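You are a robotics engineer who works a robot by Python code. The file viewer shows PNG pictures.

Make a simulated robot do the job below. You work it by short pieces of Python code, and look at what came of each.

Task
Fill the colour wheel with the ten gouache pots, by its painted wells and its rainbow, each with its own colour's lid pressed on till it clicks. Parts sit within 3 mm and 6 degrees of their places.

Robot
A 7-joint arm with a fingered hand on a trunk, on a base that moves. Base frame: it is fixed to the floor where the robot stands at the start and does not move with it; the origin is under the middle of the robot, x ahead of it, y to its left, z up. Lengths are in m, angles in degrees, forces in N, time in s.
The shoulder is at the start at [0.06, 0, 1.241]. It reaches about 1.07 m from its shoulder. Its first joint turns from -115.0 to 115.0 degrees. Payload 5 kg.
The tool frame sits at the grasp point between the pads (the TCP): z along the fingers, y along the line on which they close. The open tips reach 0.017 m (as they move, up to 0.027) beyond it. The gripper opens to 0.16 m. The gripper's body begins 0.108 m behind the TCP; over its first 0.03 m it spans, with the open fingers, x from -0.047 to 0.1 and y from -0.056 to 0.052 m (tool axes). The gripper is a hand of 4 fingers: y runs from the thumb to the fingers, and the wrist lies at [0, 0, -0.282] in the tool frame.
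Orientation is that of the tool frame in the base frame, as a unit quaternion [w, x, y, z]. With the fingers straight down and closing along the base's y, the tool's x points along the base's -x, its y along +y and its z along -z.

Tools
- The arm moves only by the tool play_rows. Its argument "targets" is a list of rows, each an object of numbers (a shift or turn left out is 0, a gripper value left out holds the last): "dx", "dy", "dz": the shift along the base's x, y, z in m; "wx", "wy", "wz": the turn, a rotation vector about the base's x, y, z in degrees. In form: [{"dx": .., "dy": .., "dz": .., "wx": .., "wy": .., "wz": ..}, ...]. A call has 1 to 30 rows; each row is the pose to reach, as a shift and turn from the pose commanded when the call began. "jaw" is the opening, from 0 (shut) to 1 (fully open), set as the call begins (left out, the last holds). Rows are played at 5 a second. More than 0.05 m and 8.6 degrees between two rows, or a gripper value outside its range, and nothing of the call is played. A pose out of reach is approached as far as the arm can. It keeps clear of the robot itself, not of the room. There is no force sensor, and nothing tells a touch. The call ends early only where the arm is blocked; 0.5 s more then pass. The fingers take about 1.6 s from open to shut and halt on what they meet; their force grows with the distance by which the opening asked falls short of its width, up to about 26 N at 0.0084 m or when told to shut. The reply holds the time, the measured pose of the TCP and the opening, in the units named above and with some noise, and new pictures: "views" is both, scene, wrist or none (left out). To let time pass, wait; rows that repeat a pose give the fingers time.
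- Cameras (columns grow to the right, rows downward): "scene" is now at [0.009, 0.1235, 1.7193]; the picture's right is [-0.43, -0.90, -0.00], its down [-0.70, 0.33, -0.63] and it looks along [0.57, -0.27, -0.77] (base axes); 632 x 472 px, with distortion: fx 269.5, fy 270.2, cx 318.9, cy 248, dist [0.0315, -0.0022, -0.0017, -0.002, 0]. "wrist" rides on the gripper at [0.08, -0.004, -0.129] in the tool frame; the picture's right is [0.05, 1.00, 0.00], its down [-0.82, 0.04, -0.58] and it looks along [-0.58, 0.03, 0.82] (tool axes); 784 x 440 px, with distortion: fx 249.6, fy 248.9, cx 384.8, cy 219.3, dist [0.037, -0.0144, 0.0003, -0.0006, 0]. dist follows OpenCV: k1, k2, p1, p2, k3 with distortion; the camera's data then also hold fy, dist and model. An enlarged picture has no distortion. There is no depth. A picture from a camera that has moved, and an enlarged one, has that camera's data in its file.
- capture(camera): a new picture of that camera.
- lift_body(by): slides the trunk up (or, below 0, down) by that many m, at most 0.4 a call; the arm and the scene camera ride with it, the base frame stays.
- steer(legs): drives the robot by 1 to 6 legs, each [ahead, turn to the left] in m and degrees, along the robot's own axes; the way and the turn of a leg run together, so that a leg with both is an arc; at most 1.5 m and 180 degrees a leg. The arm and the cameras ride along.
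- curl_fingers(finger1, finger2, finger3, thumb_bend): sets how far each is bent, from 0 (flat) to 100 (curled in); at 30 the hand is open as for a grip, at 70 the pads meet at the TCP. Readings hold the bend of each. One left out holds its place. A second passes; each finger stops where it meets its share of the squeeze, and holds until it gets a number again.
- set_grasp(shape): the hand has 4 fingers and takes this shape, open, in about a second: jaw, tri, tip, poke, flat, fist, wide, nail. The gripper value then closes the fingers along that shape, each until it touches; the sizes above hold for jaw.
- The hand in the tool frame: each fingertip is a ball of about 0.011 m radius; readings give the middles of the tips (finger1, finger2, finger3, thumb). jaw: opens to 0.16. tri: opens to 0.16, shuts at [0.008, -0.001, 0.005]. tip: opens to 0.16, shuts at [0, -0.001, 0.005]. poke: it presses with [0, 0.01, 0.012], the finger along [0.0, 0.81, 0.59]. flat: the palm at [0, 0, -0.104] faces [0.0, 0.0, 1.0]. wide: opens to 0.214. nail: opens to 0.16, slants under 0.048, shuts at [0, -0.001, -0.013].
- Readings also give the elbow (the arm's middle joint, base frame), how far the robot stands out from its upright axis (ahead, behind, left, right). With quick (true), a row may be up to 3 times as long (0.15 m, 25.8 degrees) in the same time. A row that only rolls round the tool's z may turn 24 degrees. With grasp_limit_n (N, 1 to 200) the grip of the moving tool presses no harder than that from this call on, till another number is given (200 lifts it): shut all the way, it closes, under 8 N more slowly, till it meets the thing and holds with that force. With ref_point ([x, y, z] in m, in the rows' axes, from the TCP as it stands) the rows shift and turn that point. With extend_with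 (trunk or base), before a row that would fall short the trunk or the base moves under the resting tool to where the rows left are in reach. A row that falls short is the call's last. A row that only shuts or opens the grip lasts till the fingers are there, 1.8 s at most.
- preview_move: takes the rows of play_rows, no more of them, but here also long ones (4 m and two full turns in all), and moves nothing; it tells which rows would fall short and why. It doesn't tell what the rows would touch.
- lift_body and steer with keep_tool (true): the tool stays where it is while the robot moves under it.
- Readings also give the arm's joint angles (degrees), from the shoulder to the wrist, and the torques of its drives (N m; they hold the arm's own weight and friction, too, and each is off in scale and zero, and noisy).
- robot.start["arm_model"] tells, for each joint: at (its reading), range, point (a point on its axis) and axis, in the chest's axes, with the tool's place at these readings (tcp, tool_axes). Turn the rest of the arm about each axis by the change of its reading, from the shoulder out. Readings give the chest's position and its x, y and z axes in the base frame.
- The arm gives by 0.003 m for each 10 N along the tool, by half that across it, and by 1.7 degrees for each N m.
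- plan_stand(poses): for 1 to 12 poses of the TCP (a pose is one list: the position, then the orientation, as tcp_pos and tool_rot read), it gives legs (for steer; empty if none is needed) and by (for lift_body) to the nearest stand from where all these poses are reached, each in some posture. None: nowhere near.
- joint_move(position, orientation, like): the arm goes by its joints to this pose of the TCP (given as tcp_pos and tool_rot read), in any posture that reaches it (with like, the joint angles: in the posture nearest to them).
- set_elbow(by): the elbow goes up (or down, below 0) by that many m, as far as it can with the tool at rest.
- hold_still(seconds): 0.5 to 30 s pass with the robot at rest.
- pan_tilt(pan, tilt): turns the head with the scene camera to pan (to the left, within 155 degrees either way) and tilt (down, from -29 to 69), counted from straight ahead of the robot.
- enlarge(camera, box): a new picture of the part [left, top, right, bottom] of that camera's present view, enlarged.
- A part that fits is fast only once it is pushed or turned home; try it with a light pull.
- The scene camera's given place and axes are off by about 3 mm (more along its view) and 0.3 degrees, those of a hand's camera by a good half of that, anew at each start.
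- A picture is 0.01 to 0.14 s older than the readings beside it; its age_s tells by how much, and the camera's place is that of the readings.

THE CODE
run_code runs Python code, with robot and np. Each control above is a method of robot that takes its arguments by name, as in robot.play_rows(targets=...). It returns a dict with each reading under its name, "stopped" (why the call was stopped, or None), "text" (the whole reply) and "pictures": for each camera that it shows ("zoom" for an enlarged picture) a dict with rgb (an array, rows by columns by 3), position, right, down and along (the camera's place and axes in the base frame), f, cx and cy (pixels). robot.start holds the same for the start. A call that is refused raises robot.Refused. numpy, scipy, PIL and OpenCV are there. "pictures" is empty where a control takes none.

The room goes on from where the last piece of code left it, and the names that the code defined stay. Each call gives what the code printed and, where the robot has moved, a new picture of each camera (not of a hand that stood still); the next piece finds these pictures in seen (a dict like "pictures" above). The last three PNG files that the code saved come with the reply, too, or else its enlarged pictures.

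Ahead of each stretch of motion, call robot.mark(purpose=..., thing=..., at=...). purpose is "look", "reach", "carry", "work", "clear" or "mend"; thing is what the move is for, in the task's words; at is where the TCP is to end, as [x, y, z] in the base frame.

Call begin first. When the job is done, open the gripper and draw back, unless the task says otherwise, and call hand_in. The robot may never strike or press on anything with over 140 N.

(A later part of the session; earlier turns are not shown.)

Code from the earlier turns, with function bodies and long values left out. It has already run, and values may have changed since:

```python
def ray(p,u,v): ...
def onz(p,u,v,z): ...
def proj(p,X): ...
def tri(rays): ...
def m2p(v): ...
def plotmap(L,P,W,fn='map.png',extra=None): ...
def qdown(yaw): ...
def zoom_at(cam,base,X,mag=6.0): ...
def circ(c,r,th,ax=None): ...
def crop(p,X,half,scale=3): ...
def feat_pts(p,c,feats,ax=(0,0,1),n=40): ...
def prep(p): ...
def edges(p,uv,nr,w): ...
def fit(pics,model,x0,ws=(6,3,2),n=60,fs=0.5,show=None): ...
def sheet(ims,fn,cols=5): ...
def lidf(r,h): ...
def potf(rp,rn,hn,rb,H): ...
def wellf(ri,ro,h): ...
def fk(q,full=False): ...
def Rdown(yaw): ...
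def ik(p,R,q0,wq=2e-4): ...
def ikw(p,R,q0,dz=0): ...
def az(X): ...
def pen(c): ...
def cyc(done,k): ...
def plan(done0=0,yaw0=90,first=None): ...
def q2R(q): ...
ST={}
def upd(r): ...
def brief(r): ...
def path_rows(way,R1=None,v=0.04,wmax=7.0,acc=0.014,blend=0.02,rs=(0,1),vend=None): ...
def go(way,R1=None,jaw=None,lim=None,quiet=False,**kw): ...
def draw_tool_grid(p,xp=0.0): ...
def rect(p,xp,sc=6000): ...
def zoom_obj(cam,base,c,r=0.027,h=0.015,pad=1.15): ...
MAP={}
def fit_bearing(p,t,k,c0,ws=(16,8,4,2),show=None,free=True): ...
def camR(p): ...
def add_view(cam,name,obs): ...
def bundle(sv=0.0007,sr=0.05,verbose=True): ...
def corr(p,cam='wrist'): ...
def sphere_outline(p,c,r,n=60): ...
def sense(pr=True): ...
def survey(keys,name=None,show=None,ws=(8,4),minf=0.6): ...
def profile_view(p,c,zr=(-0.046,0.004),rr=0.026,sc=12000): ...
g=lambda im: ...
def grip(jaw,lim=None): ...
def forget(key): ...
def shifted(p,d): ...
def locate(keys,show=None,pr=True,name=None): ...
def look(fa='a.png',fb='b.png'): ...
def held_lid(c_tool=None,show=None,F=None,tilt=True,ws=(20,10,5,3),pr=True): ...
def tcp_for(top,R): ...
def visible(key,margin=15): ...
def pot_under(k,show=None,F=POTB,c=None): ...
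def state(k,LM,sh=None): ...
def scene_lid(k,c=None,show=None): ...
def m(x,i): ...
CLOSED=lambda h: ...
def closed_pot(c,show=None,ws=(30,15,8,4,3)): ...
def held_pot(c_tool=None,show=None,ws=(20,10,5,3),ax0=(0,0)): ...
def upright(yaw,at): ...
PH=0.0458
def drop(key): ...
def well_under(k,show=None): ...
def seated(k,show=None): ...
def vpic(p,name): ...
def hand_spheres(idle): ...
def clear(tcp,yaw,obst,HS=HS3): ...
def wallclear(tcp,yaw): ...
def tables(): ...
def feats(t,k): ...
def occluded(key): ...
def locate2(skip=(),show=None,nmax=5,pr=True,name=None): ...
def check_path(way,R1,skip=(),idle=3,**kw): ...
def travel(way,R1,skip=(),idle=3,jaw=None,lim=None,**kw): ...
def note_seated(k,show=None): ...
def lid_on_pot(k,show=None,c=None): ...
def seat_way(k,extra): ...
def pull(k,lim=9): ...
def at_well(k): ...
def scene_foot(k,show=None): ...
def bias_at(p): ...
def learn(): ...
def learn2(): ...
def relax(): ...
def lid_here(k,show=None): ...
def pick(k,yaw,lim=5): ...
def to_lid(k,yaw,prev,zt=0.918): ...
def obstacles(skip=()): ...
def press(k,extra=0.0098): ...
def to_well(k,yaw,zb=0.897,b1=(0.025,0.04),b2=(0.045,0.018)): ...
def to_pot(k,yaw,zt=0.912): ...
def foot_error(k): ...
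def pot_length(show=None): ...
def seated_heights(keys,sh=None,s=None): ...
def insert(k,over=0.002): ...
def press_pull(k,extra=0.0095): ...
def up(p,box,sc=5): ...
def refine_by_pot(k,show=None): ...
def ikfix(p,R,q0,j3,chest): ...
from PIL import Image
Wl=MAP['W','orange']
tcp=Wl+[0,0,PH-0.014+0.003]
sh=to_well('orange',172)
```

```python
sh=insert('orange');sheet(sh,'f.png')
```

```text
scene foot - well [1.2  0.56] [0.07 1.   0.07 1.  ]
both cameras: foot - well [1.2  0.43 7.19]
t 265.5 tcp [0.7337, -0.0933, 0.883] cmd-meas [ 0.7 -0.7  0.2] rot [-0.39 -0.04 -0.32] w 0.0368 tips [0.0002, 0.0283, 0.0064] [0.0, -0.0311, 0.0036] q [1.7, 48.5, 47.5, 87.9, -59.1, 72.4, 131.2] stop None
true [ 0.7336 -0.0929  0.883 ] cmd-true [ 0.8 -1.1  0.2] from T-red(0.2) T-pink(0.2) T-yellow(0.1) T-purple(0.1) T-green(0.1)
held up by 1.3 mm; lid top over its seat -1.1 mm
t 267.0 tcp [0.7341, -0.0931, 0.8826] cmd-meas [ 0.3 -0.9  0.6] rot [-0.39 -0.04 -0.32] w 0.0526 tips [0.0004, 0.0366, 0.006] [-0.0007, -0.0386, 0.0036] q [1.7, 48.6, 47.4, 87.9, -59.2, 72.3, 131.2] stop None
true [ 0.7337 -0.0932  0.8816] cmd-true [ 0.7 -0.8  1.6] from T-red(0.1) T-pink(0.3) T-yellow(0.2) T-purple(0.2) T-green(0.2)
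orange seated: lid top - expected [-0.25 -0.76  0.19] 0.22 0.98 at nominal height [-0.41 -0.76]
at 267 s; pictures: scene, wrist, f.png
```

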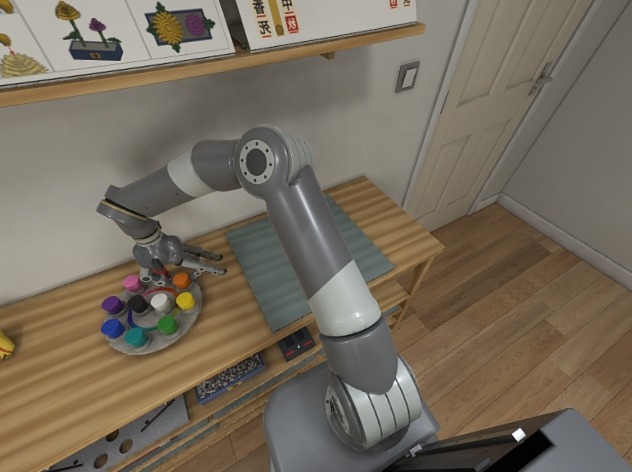

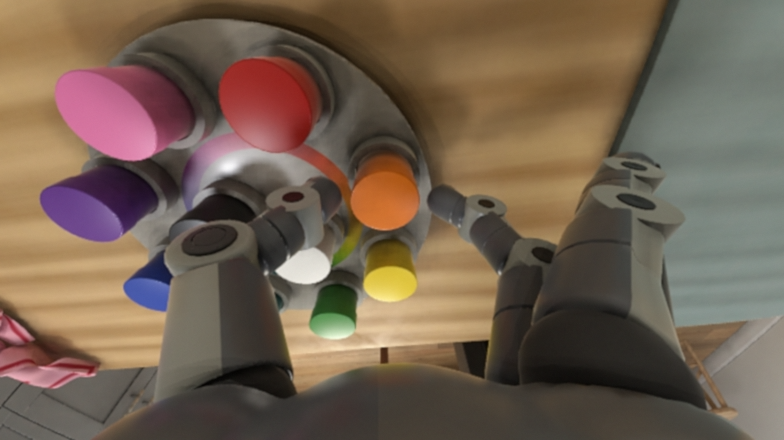

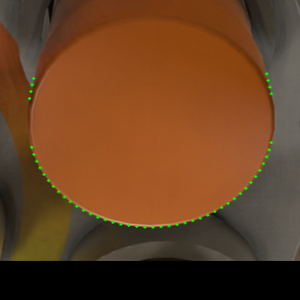

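```python
c=ST['cp'].copy();end=np.array([0.60,-0.36,1.00])
robot.mark(purpose='clear',thing='colour wheel',at=[float(v) for v in end])
go([c+[0,0,0.05]],v=0.025,acc=0.01)
c=ST['cp'].copy()
travel([c+[-0.01,-0.02,0.04],end],Rdown(160),jaw=1,v=0.04,acc=0.012,blend=0.03)
```

```text
t 268.5 tcp [0.7338, -0.0935, 0.9331] cmd-meas [ 0.6 -0.5  0.1] rot [-0.39 -0.04 -0.32] w 0.0526 tips [0.0004, 0.0366, 0.006] [-0.0007, -0.0386, 0.0036] q [2.5, 45.0, 49.3, 85.9, -58.0, 78.1, 127.2] stop None
rows 14 clearance 36.0 mm (('T', 'orange'), 0) wall 105 mm every row is in reach
t 271.6 tcp [0.5995, -0.3592, 0.9983] cmd-meas [ 0.5 -0.8  1.7] rot [-0.09  0.13 -0.42] w 0.1586 tips [0.0002, 0.0914, 0.0058] [0.0009, -0.0917, 0.0044] q [57.3, 8.1, 65.1, 121.8, -26.5, 64.5, 103.0] stop None
at 272 s; pictures: scene, wrist
```

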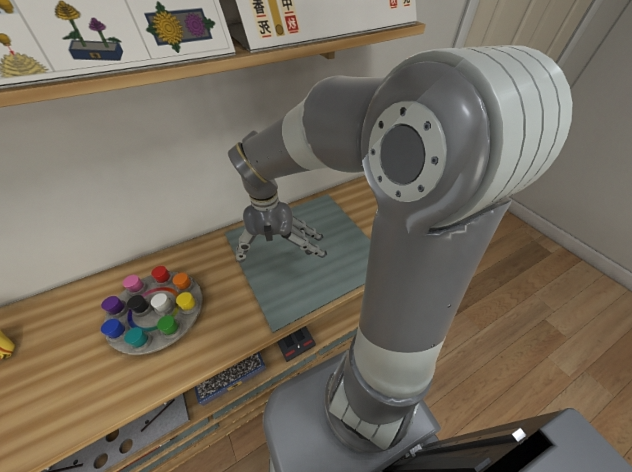

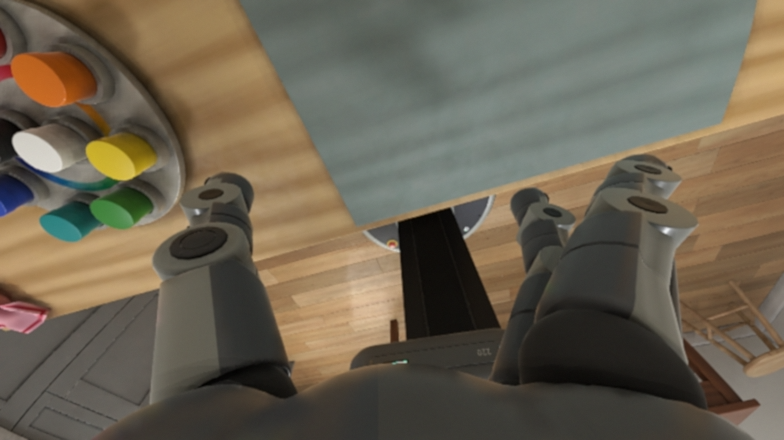

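```python
sh=[];ALL=['red','orange','yellow','green','teal','blue','purple','pink','black','white']
seated_heights(ALL,sh);sheet(sh,'f.png')
z=robot.enlarge(camera='scene',box=[90,255,215,365])['pictures']['zoom'];Image.fromarray(z['rgb']).save('z.png')
z=robot.enlarge(camera='wrist',box=[0,20,220,260])['pictures']['zoom'];Image.fromarray(z['rgb']).save('zw.png')
```

```text
red well diff [-0.19  0.3 ] lid - well at nominal height [ 0.44 -0.83] [0.21 0.79 0.06 1.  ]
orange well diff [-0.17  0.11] lid - well at nominal height [-0.62 -0.61] [0.19 0.84 0.03 1.  ]
yellow well diff [0.31 1.  ] lid - well at nominal height [-0.22 -1.8 ] [0.54 0.89 0.08 1.  ]
green well diff [ 0.03 -0.  ] lid - well at nominal height [ 0.42 -0.17] [0.3  0.87 0.08 0.95]
teal well diff [ 0.1  -0.09] lid - well at nominal height [0.55 0.75] [0.14 0.88 0.08 1.  ]
blue well diff [-0.06 -0.1 ] lid - well at nominal height [ 0.35 -0.49] [0.12 0.9  0.04 0.98]
purple well diff [-0.05  0.  ] lid - well at nominal height [ 0.3  -0.58] [0.18 0.89 0.04 0.98]
pink well diff [-0.2 -0. ] lid - well at nominal height [0.38 0.01] [0.14 0.86 0.04 1.  ]
black well diff [-0.21  0.15] lid - well at nominal height [-0.31  0.5 ] [0.19 0.81 0.14 0.98]
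white well diff [-0.27  0.16] lid - well at nominal height [ 0.67 -0.27] [0.15 0.83 0.05 0.98]
at 272 s; pictures: f.png, z.png, zw.png
```

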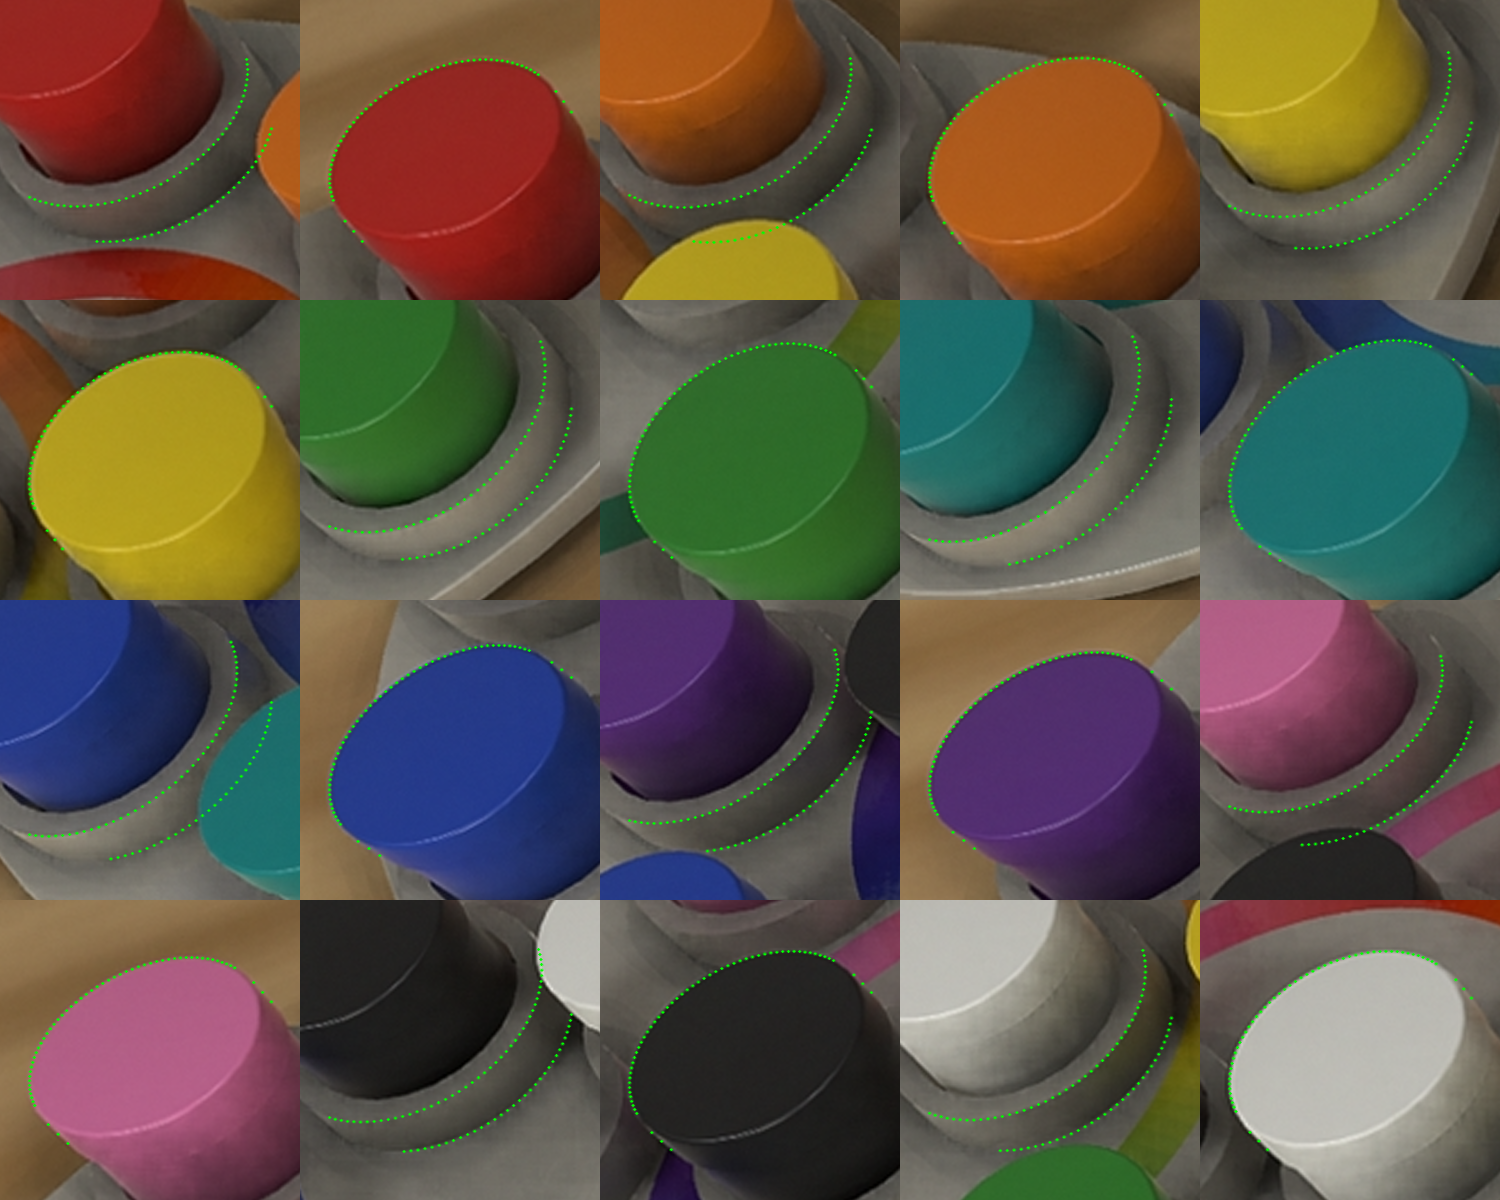

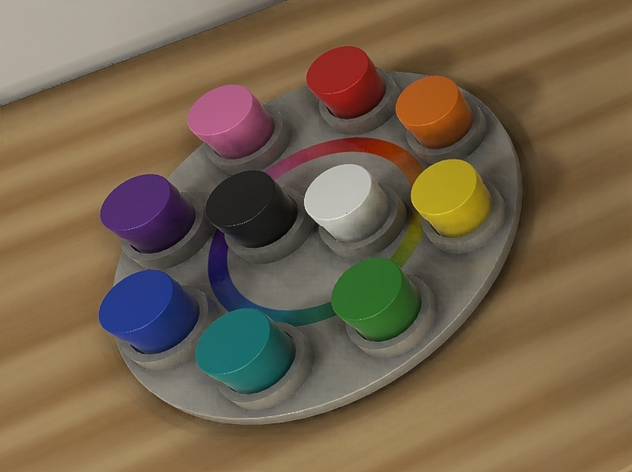

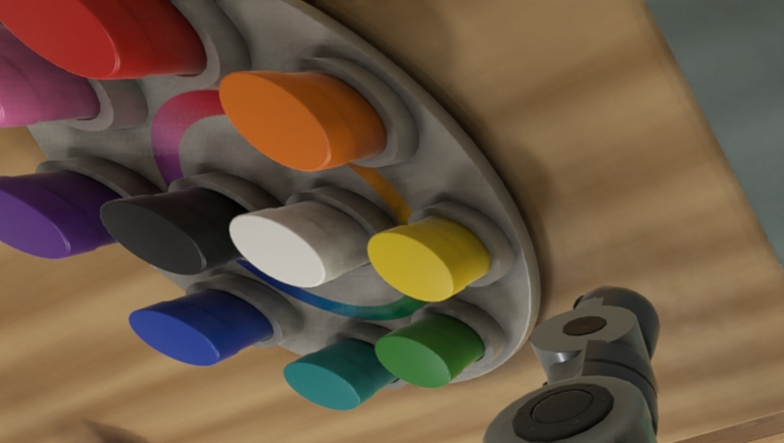

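Request:
hand_in()

```text
Handed in.
```

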